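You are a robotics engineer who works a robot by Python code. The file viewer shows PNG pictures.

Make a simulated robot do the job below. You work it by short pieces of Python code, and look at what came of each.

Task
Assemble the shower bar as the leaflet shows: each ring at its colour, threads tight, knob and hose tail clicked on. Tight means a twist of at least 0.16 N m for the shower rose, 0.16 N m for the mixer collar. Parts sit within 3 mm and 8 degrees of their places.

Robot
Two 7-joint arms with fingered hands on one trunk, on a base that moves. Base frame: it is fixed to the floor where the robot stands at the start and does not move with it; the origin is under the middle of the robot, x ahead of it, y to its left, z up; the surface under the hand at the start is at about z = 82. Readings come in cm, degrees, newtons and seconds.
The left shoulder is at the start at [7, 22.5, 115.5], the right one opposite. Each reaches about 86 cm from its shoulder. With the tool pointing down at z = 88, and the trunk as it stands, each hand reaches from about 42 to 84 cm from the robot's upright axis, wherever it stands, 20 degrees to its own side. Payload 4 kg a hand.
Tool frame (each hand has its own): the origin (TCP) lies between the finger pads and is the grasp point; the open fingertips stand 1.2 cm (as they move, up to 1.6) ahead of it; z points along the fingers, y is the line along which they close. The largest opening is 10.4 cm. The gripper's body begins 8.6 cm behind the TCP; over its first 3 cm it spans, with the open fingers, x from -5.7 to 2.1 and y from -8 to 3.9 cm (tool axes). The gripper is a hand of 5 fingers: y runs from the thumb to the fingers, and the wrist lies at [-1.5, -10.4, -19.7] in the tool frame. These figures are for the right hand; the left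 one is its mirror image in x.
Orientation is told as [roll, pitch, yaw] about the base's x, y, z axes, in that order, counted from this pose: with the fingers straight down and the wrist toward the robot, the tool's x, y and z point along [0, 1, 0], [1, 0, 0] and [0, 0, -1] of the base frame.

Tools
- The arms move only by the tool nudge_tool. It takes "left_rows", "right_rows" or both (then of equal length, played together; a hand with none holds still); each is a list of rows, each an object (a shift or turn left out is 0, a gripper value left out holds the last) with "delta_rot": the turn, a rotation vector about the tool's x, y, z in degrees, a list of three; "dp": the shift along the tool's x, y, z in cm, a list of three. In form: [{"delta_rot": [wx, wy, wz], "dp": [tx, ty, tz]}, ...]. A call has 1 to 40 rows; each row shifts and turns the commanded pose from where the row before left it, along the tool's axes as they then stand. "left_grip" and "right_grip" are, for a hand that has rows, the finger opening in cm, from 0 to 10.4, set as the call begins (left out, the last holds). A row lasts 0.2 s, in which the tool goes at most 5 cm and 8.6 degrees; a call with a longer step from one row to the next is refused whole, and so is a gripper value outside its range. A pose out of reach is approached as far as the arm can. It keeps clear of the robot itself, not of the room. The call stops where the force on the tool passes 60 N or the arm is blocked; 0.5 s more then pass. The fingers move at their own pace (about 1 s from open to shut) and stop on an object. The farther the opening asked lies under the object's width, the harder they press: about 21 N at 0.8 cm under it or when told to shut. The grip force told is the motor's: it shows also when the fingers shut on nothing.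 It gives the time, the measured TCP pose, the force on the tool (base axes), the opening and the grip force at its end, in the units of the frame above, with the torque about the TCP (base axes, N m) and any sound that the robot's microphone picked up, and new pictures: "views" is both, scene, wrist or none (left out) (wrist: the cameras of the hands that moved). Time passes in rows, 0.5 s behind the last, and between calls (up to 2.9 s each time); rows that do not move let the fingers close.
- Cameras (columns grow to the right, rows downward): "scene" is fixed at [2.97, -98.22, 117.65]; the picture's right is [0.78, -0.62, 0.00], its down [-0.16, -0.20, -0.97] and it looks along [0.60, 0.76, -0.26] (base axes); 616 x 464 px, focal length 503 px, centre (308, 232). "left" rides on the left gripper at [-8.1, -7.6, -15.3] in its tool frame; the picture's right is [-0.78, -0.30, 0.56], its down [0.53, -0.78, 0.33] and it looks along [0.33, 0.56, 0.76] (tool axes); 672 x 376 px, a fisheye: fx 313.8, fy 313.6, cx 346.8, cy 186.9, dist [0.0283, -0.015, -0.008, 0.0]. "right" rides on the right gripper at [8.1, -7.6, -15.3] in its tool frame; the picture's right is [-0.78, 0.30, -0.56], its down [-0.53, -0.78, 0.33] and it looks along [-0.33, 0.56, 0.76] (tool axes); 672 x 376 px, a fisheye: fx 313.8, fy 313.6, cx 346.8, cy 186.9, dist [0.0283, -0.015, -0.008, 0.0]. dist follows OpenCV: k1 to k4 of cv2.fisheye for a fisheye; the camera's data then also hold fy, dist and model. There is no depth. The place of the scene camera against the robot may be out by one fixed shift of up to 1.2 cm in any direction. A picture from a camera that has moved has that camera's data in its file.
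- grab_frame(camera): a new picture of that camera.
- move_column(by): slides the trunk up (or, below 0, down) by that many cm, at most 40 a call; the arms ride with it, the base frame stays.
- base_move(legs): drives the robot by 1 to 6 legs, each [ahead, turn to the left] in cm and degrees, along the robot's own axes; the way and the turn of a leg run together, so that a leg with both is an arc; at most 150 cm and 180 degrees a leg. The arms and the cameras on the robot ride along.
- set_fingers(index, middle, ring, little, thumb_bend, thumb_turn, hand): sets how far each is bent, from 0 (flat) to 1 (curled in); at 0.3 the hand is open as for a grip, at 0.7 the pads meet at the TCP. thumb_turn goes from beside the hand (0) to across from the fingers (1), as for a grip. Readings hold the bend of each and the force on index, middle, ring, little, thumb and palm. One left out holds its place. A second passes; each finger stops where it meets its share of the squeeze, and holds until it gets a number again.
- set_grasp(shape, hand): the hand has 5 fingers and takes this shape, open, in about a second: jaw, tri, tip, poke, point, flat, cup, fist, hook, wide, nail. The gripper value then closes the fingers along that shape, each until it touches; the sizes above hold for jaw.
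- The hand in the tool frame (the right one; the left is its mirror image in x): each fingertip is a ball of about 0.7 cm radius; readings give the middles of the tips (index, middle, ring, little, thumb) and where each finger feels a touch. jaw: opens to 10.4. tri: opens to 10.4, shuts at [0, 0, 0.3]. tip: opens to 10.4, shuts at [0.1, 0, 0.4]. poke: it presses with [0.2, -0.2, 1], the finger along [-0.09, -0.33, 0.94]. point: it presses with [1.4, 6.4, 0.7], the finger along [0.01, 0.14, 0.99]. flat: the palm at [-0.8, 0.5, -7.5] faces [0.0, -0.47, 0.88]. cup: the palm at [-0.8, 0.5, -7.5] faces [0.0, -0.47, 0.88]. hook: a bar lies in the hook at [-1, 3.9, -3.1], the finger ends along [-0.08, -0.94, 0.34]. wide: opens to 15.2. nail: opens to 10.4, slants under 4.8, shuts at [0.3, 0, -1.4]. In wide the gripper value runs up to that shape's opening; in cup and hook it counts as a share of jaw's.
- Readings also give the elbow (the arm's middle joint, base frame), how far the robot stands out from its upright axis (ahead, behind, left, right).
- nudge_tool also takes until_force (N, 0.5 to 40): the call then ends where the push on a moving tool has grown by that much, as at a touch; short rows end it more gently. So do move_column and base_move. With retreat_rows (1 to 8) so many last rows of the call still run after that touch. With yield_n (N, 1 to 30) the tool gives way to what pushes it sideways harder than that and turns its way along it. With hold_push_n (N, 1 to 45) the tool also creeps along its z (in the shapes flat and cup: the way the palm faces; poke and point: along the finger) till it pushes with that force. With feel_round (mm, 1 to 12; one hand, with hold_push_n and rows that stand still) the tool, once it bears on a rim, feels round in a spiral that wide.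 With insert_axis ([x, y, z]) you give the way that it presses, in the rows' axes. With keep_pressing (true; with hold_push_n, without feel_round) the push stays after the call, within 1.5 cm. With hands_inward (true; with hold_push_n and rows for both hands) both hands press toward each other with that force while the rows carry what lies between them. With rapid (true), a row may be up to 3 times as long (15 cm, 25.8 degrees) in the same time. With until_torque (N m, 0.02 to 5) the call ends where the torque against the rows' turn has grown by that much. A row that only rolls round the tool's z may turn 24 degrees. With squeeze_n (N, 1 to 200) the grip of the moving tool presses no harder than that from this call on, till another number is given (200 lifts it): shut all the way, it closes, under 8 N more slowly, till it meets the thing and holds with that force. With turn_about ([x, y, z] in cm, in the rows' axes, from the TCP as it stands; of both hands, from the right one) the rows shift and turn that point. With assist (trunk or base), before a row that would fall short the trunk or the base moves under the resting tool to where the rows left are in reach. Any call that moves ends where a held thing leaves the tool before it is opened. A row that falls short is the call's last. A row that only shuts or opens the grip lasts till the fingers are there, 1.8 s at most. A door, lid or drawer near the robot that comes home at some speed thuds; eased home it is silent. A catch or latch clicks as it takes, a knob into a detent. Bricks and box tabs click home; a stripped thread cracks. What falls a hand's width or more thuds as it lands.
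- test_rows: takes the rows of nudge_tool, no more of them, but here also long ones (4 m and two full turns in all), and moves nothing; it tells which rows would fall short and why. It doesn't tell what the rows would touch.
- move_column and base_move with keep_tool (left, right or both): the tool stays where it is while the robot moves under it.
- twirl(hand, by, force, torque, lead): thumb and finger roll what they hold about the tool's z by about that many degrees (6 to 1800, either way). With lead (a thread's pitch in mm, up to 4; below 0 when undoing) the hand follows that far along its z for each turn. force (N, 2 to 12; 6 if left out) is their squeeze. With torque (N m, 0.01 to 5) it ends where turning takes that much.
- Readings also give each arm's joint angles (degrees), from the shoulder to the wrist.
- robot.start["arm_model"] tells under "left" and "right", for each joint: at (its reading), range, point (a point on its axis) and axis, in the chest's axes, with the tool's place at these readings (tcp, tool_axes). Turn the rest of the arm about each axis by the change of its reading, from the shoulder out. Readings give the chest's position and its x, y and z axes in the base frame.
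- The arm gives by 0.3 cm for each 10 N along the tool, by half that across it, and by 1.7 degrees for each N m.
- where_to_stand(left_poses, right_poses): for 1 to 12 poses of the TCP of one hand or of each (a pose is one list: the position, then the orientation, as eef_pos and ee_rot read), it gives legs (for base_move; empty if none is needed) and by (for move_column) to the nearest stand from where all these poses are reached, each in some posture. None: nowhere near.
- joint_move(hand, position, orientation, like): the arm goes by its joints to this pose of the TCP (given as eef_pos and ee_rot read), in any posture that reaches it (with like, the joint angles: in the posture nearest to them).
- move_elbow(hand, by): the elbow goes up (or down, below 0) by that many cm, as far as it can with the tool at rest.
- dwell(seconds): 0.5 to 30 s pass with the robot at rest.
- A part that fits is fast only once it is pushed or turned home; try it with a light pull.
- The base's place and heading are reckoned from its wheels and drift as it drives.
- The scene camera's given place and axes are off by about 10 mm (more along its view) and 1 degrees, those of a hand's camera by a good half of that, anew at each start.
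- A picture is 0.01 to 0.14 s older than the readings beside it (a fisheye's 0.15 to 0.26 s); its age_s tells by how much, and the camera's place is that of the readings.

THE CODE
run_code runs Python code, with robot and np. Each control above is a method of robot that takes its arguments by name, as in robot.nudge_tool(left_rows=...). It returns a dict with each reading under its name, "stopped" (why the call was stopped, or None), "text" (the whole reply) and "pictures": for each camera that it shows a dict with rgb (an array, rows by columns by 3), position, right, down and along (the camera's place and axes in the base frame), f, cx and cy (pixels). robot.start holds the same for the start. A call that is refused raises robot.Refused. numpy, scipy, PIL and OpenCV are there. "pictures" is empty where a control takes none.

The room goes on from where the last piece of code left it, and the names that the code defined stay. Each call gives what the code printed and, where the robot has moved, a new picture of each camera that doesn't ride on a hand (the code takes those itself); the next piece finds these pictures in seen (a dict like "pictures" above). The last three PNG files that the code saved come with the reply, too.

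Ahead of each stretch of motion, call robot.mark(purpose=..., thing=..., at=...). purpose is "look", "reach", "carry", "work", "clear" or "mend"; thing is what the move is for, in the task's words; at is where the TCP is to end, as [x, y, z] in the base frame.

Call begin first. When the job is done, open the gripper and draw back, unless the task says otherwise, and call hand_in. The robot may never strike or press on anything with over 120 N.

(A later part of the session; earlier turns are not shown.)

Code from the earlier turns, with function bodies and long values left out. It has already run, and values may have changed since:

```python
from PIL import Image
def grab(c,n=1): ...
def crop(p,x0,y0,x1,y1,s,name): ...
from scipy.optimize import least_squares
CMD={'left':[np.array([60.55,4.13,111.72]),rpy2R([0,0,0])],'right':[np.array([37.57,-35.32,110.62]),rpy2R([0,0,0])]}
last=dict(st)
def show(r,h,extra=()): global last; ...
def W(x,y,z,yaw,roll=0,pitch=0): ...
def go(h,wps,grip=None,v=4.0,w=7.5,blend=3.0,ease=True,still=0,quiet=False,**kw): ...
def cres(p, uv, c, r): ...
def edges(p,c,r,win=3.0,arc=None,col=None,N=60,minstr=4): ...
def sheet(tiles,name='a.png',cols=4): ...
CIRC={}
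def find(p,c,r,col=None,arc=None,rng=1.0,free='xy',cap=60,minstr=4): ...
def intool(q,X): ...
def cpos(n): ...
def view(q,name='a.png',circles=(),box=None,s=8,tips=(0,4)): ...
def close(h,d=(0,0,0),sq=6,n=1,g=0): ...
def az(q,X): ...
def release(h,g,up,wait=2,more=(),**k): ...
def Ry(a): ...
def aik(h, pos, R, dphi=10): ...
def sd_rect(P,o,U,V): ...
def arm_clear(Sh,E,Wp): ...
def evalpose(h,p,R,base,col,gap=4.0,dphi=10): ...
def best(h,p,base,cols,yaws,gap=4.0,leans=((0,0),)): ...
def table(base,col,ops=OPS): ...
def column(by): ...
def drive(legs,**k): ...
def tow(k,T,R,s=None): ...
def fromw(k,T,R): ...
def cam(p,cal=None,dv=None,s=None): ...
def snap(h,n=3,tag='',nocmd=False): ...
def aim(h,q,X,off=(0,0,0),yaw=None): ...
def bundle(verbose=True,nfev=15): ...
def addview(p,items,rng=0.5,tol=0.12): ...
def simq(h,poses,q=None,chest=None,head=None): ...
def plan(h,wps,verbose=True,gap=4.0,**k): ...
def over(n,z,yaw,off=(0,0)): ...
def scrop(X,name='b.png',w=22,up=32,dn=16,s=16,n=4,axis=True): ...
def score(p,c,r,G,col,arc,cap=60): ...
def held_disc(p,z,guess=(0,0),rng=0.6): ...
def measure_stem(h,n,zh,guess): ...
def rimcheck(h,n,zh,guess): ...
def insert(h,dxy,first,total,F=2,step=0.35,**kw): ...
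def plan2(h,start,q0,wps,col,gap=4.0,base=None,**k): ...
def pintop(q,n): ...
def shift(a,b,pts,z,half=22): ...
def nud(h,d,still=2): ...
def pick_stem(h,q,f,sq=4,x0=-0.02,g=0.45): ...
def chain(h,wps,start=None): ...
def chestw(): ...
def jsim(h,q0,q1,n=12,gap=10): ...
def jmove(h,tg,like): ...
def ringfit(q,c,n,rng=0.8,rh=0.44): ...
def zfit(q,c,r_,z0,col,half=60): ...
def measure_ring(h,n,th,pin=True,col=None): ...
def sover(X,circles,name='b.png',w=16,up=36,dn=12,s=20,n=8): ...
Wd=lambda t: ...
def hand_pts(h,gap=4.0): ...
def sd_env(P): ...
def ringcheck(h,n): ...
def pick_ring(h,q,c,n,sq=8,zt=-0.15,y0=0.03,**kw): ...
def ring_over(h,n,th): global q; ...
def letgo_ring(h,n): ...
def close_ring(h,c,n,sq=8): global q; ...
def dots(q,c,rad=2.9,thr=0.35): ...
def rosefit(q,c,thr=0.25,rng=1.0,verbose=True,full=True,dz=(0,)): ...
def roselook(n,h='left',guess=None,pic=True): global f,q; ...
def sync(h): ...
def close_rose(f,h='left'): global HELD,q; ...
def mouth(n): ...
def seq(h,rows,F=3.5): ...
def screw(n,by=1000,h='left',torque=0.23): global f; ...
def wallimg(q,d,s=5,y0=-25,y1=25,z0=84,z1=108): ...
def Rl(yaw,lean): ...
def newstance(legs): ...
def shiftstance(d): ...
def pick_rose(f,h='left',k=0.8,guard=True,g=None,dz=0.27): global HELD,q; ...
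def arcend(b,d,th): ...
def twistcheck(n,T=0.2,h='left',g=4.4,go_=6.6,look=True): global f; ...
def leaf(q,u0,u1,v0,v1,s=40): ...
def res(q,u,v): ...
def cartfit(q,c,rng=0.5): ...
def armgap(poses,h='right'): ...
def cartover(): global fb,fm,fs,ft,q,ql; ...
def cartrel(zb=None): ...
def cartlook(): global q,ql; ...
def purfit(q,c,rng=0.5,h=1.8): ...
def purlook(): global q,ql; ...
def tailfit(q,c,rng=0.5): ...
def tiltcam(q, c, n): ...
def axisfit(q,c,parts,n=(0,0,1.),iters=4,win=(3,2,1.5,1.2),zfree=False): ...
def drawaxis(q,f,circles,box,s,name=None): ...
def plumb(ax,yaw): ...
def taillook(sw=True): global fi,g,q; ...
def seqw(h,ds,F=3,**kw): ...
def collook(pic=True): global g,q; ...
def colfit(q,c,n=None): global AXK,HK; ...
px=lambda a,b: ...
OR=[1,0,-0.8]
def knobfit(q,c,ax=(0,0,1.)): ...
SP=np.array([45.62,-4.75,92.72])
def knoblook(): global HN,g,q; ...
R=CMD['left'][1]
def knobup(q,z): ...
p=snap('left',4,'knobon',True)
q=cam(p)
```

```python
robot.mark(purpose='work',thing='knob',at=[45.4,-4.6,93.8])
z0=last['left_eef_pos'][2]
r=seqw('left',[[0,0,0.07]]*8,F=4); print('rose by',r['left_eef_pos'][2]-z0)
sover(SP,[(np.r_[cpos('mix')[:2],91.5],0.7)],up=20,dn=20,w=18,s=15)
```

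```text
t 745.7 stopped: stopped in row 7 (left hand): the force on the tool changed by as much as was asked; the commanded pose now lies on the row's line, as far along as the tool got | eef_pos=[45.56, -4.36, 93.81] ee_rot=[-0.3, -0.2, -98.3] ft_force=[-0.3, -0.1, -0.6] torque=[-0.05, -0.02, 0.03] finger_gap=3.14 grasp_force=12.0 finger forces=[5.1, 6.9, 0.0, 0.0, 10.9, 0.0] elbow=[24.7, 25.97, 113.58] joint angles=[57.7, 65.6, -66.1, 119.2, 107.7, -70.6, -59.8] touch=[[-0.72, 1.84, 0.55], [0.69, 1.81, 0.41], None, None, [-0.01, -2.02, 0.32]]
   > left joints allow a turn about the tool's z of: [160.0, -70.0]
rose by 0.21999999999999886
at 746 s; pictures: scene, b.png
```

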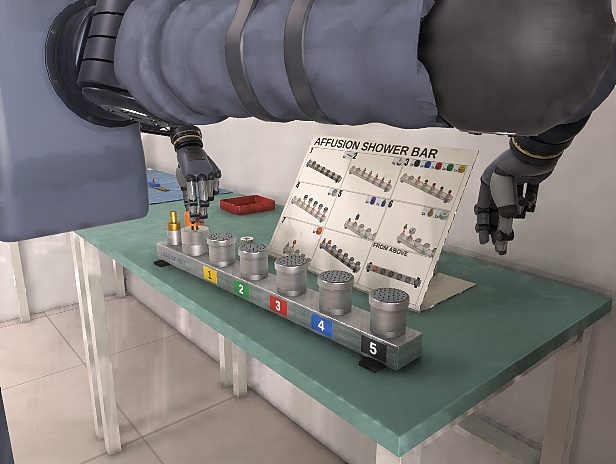

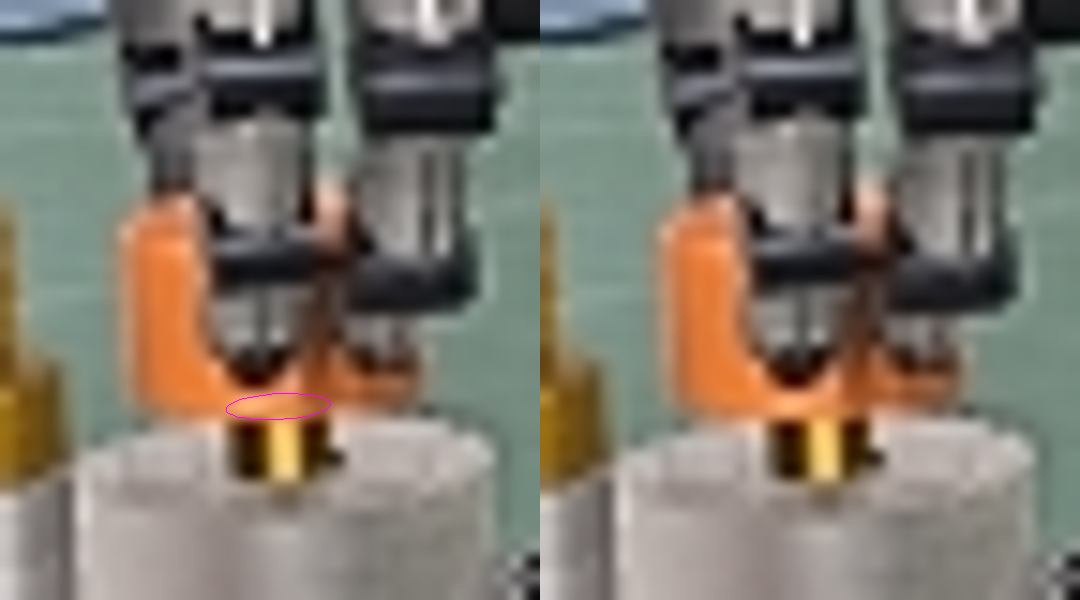

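```python
robot.mark(purpose='clear',thing='knob',at=[55,14,102])
r=robot.nudge_tool(left_rows=[{'dp':[0,0,0]}]*2,left_grip=5.8); show(r,'left')
sover(SP,[(np.r_[cpos('mix')[:2],91.5],0.7),(np.r_[cpos('mix')[:2],91.55],1.96)],up=20,dn=20,w=18,s=15)
c=CMD['left'][0]; R=CMD['left'][1]
wps=[(c+[0,0,5],R),W(53,14,103,-70)]; plan('left',wps,gap=5.8)
```

```text
t 747.2 stopped: None | eef_pos=[45.55, -4.35, 93.85] ee_rot=[-0.3, -0.2, -98.3] ft_force=[0.4, -0.6, 0.7] torque=[-0.04, -0.04, 0.03] finger_gap=5.84 grasp_force=0.0 finger forces=[0.0, 0.1, 0.1, 0.0, 0.0, 0.0] elbow=[24.7, 25.97, 113.58] joint angles=[57.8, 65.6, -66.1, 119.2, 107.7, -70.7, -59.8]
   > left joints allow a turn about the tool's z of: [160.0, -70.0]
rows 8 err 0.00 arm clear 20.5@0 hand 18.8@3 pt11 margin j4 24 end q [ 66.  76. -58.  94. 117. -81. -61.] elbow [ 20.  27. 118.] | every row is in reach
at 747 s; pictures: scene, b.png
```

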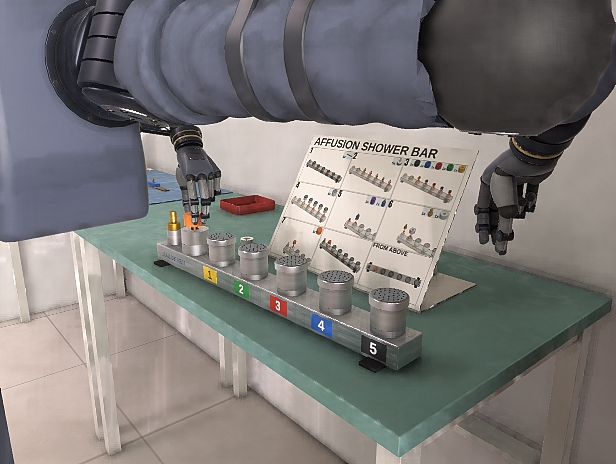

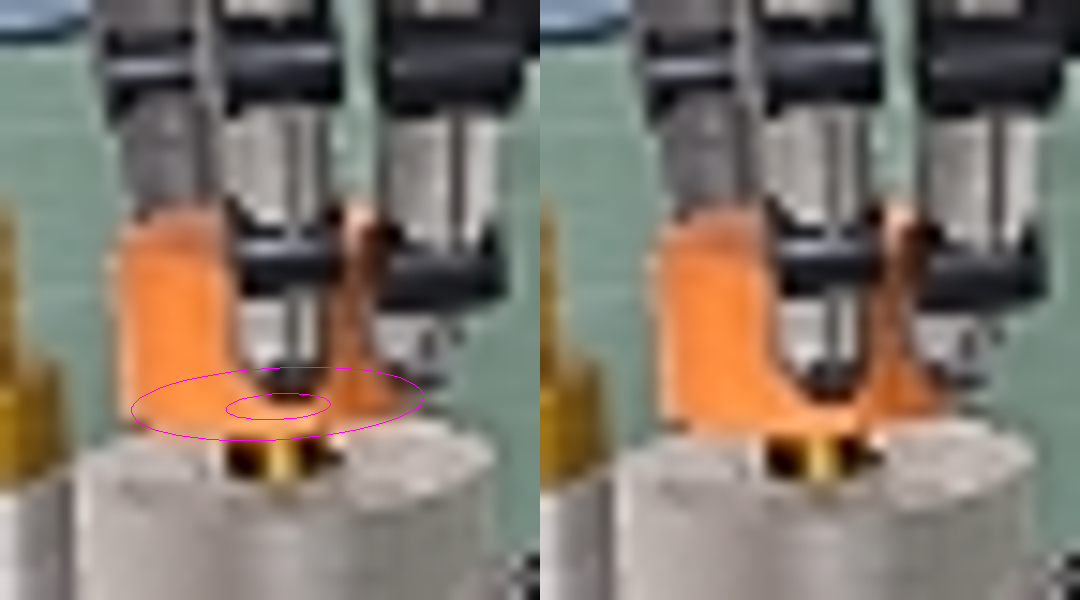

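```python
robot.mark(purpose='clear',thing='knob',at=[55,18,103])
r=go('left',[(c+[0,0,5],R),W(55,18,103,-70)],still=2)
S=grab('scene',10); sc=cam(S); crop(S,145,195,435,380,5,'a.png')
pl=snap('left',5,'end',True); pr=snap('right',5,'endR',True); ql,qr=cam(pl),cam(pr)
sheet([Image.fromarray(pl['rgb']),Image.fromarray(pr['rgb'])],'b.png',1); Image.open('b.png').resize((1344,1504),Image.BICUBIC).save('b.png')
for n in ('S5','S4','S3'):
    try: rosefit(qr,np.r_[CIRC[n][0],91.0],thr=0.15,full=False)
    except Exception as e: print(n,e)
S0=robot.start['pictures']['scene']['rgb']
sheet([Image.fromarray(S0),Image.fromarray(S['rgb'])],'c.png',2)
```

```text
t 749.5 stopped: None | eef_pos=[54.85, 18.64, 102.96] ee_rot=[-0.1, 0.1, -70.3] ft_force=[0.0, 0.7, 0.4] torque=[-0.01, -0.01, 0.0] finger_gap=5.85 grasp_force=0.0 finger forces=[0.0, 0.0, 0.1, 0.0, 0.1, 0.1] elbow=[22.29, 27.22, 117.55] joint angles=[68.5, 72.5, -58.2, 82.6, 116.6, -86.6, -67.6]
   > left joints allow a turn about the tool's z of: [110.0, -220.0]
rose c [ 51.02 -53.92  91.  ] tilt [-0.  0.] ph 39.8 N 36 rms 0.17 tool [13.83 -0.59  8.11] axis [-0.1  0.2]
rose c [ 49.92 -43.92  91.  ] tilt [-0. -0.] ph 41.1 N 36 rms 0.11 tool [21.12  6.34  8.09] axis [-0.1  0.2]
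rose c [ 48.83 -33.89  91.  ] tilt [ 0. -0.] ph 53.1 N 9 rms 0.10 tool [28.43 13.29  8.08] axis [-0.1  0.2]
at 750 s; pictures: scene, a.png, b.png, c.png
```

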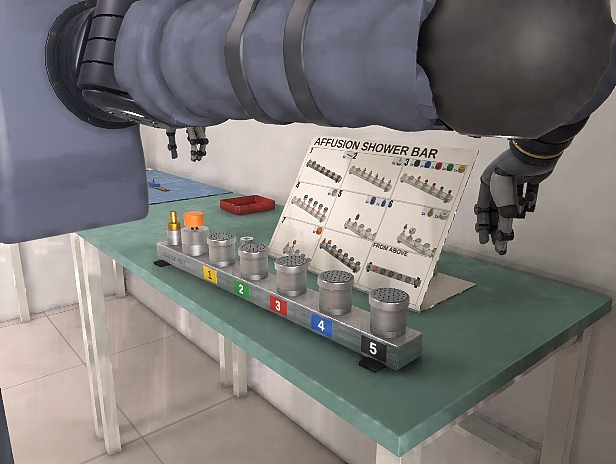

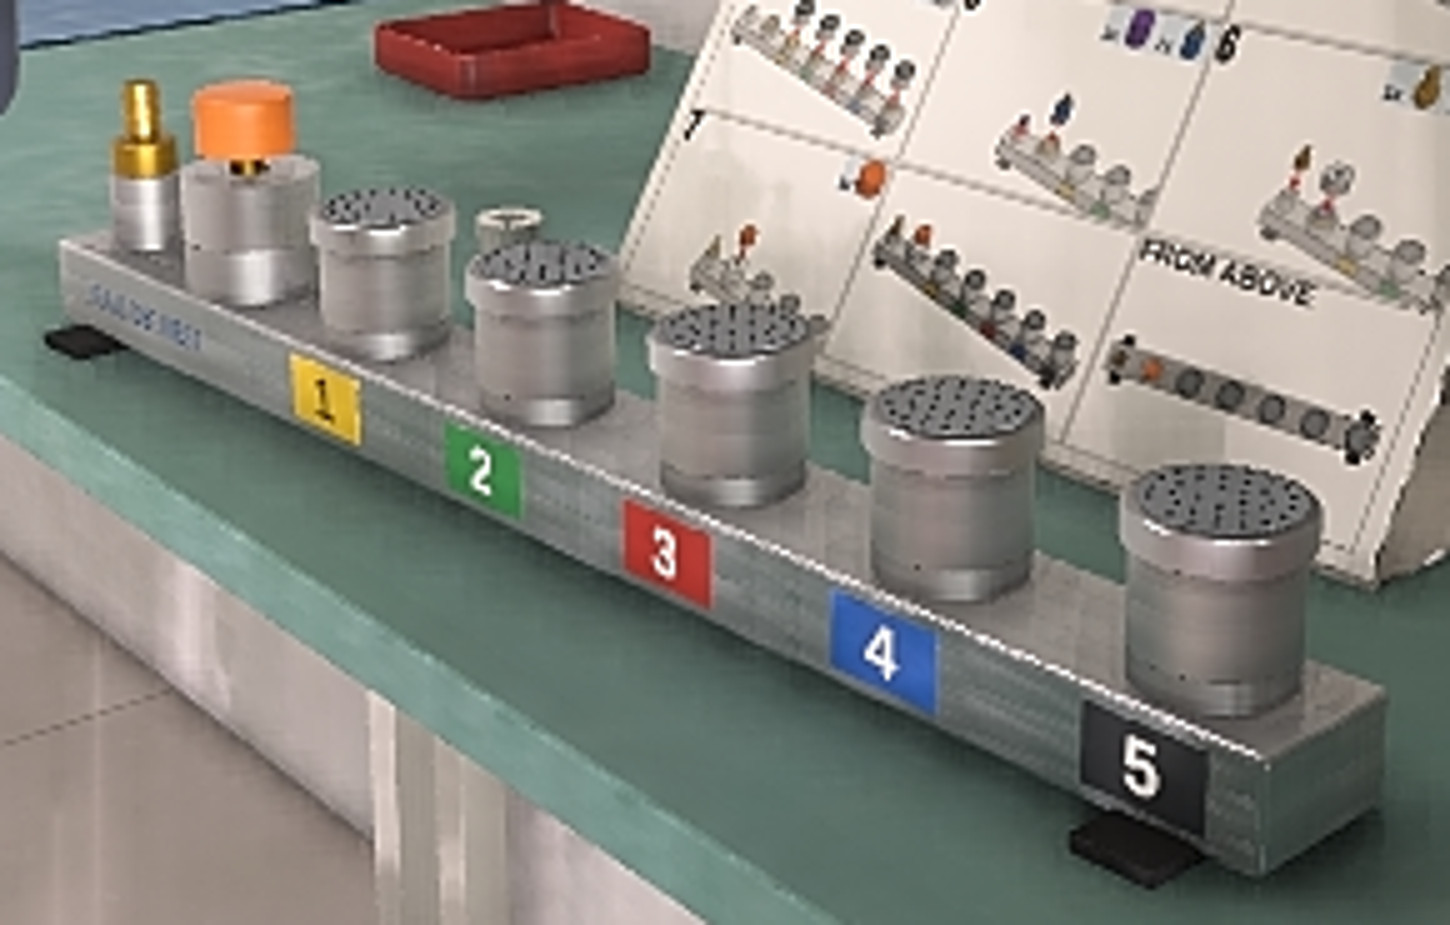

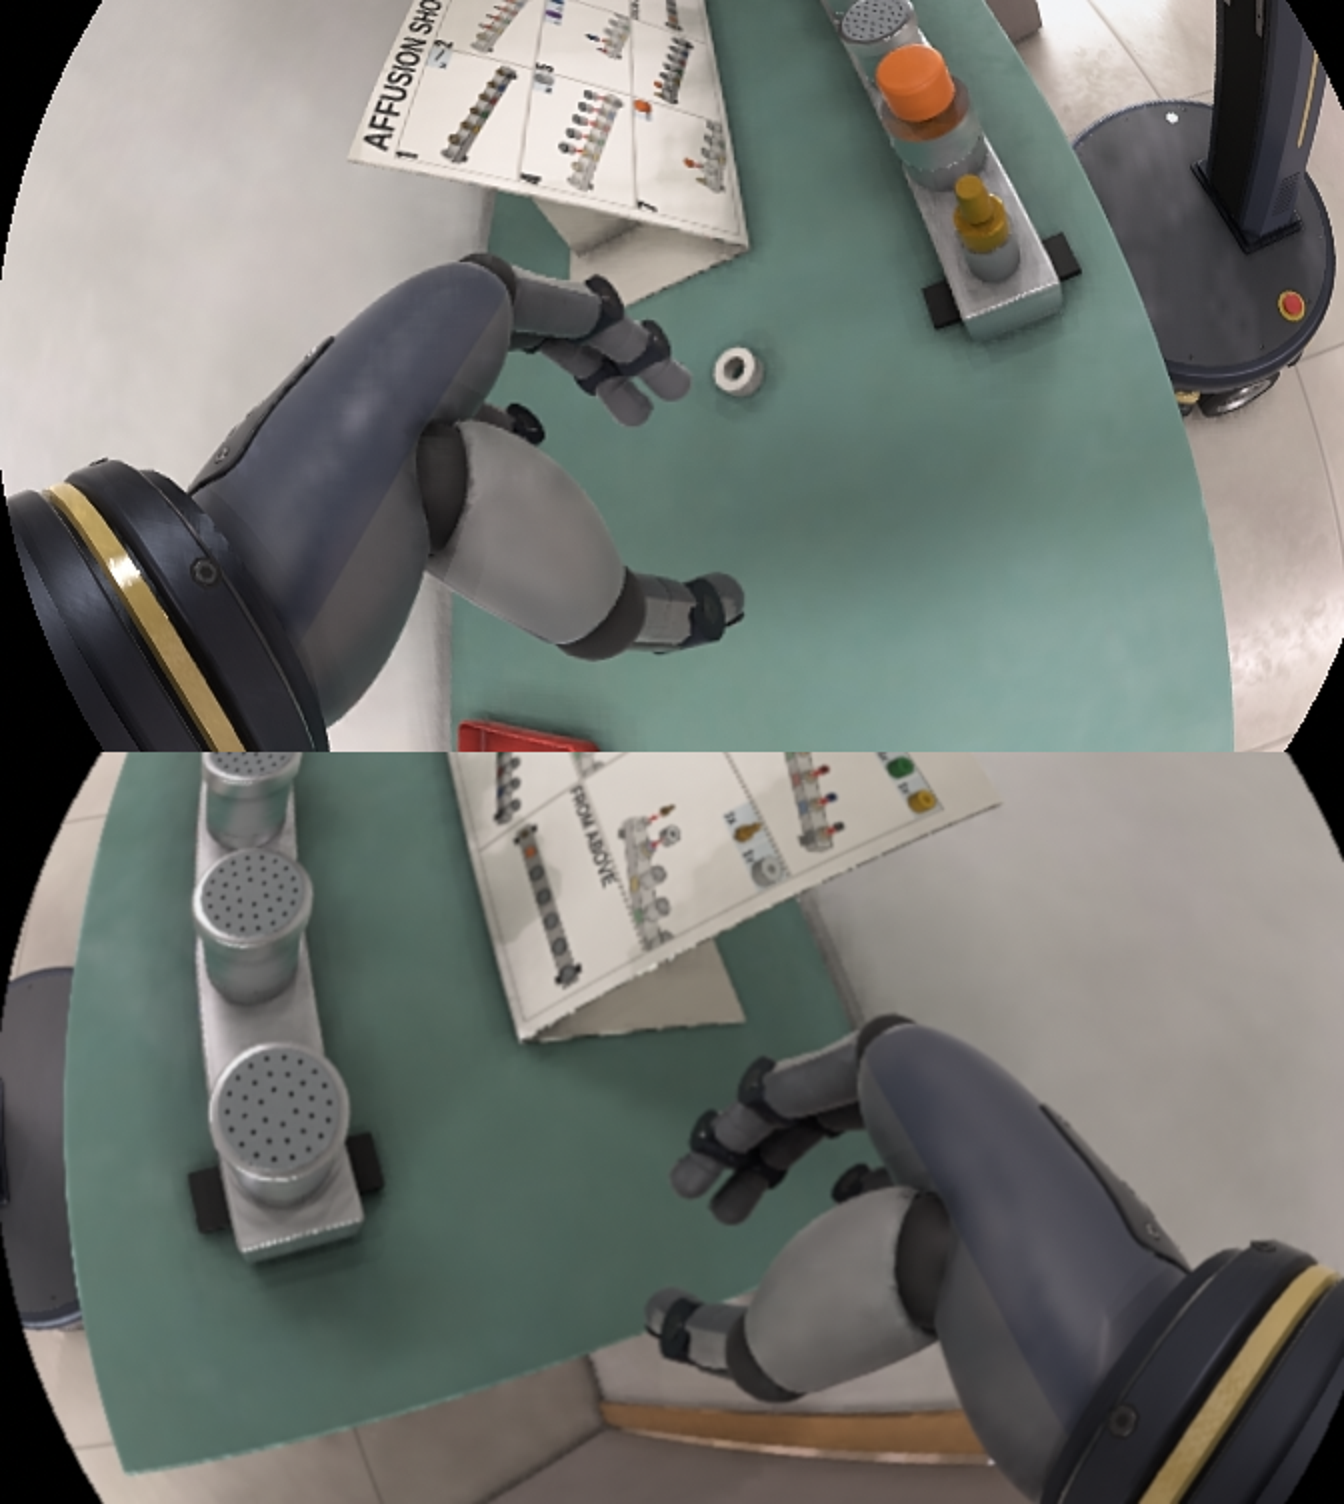

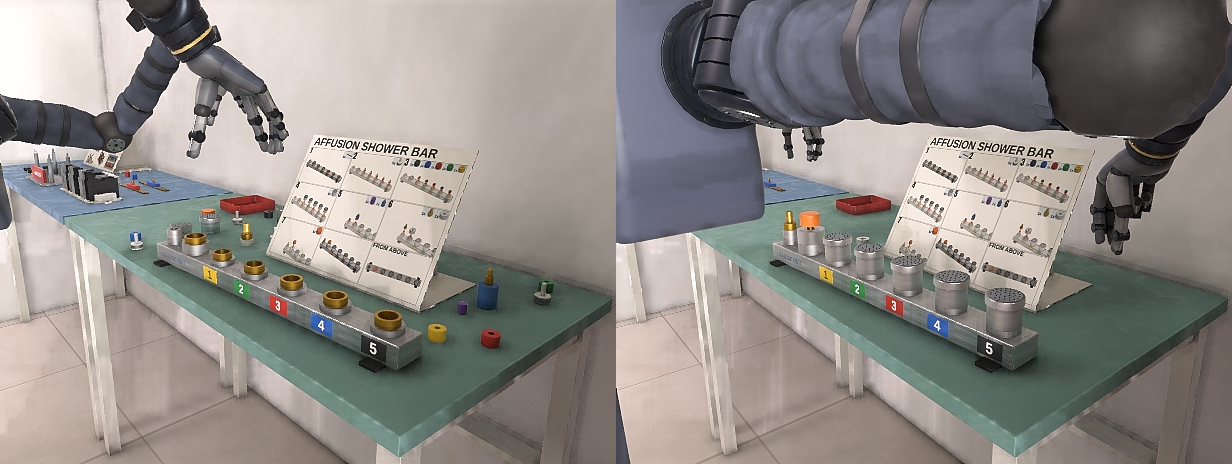

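Request:
hand_in()

```text
Handed in.
```

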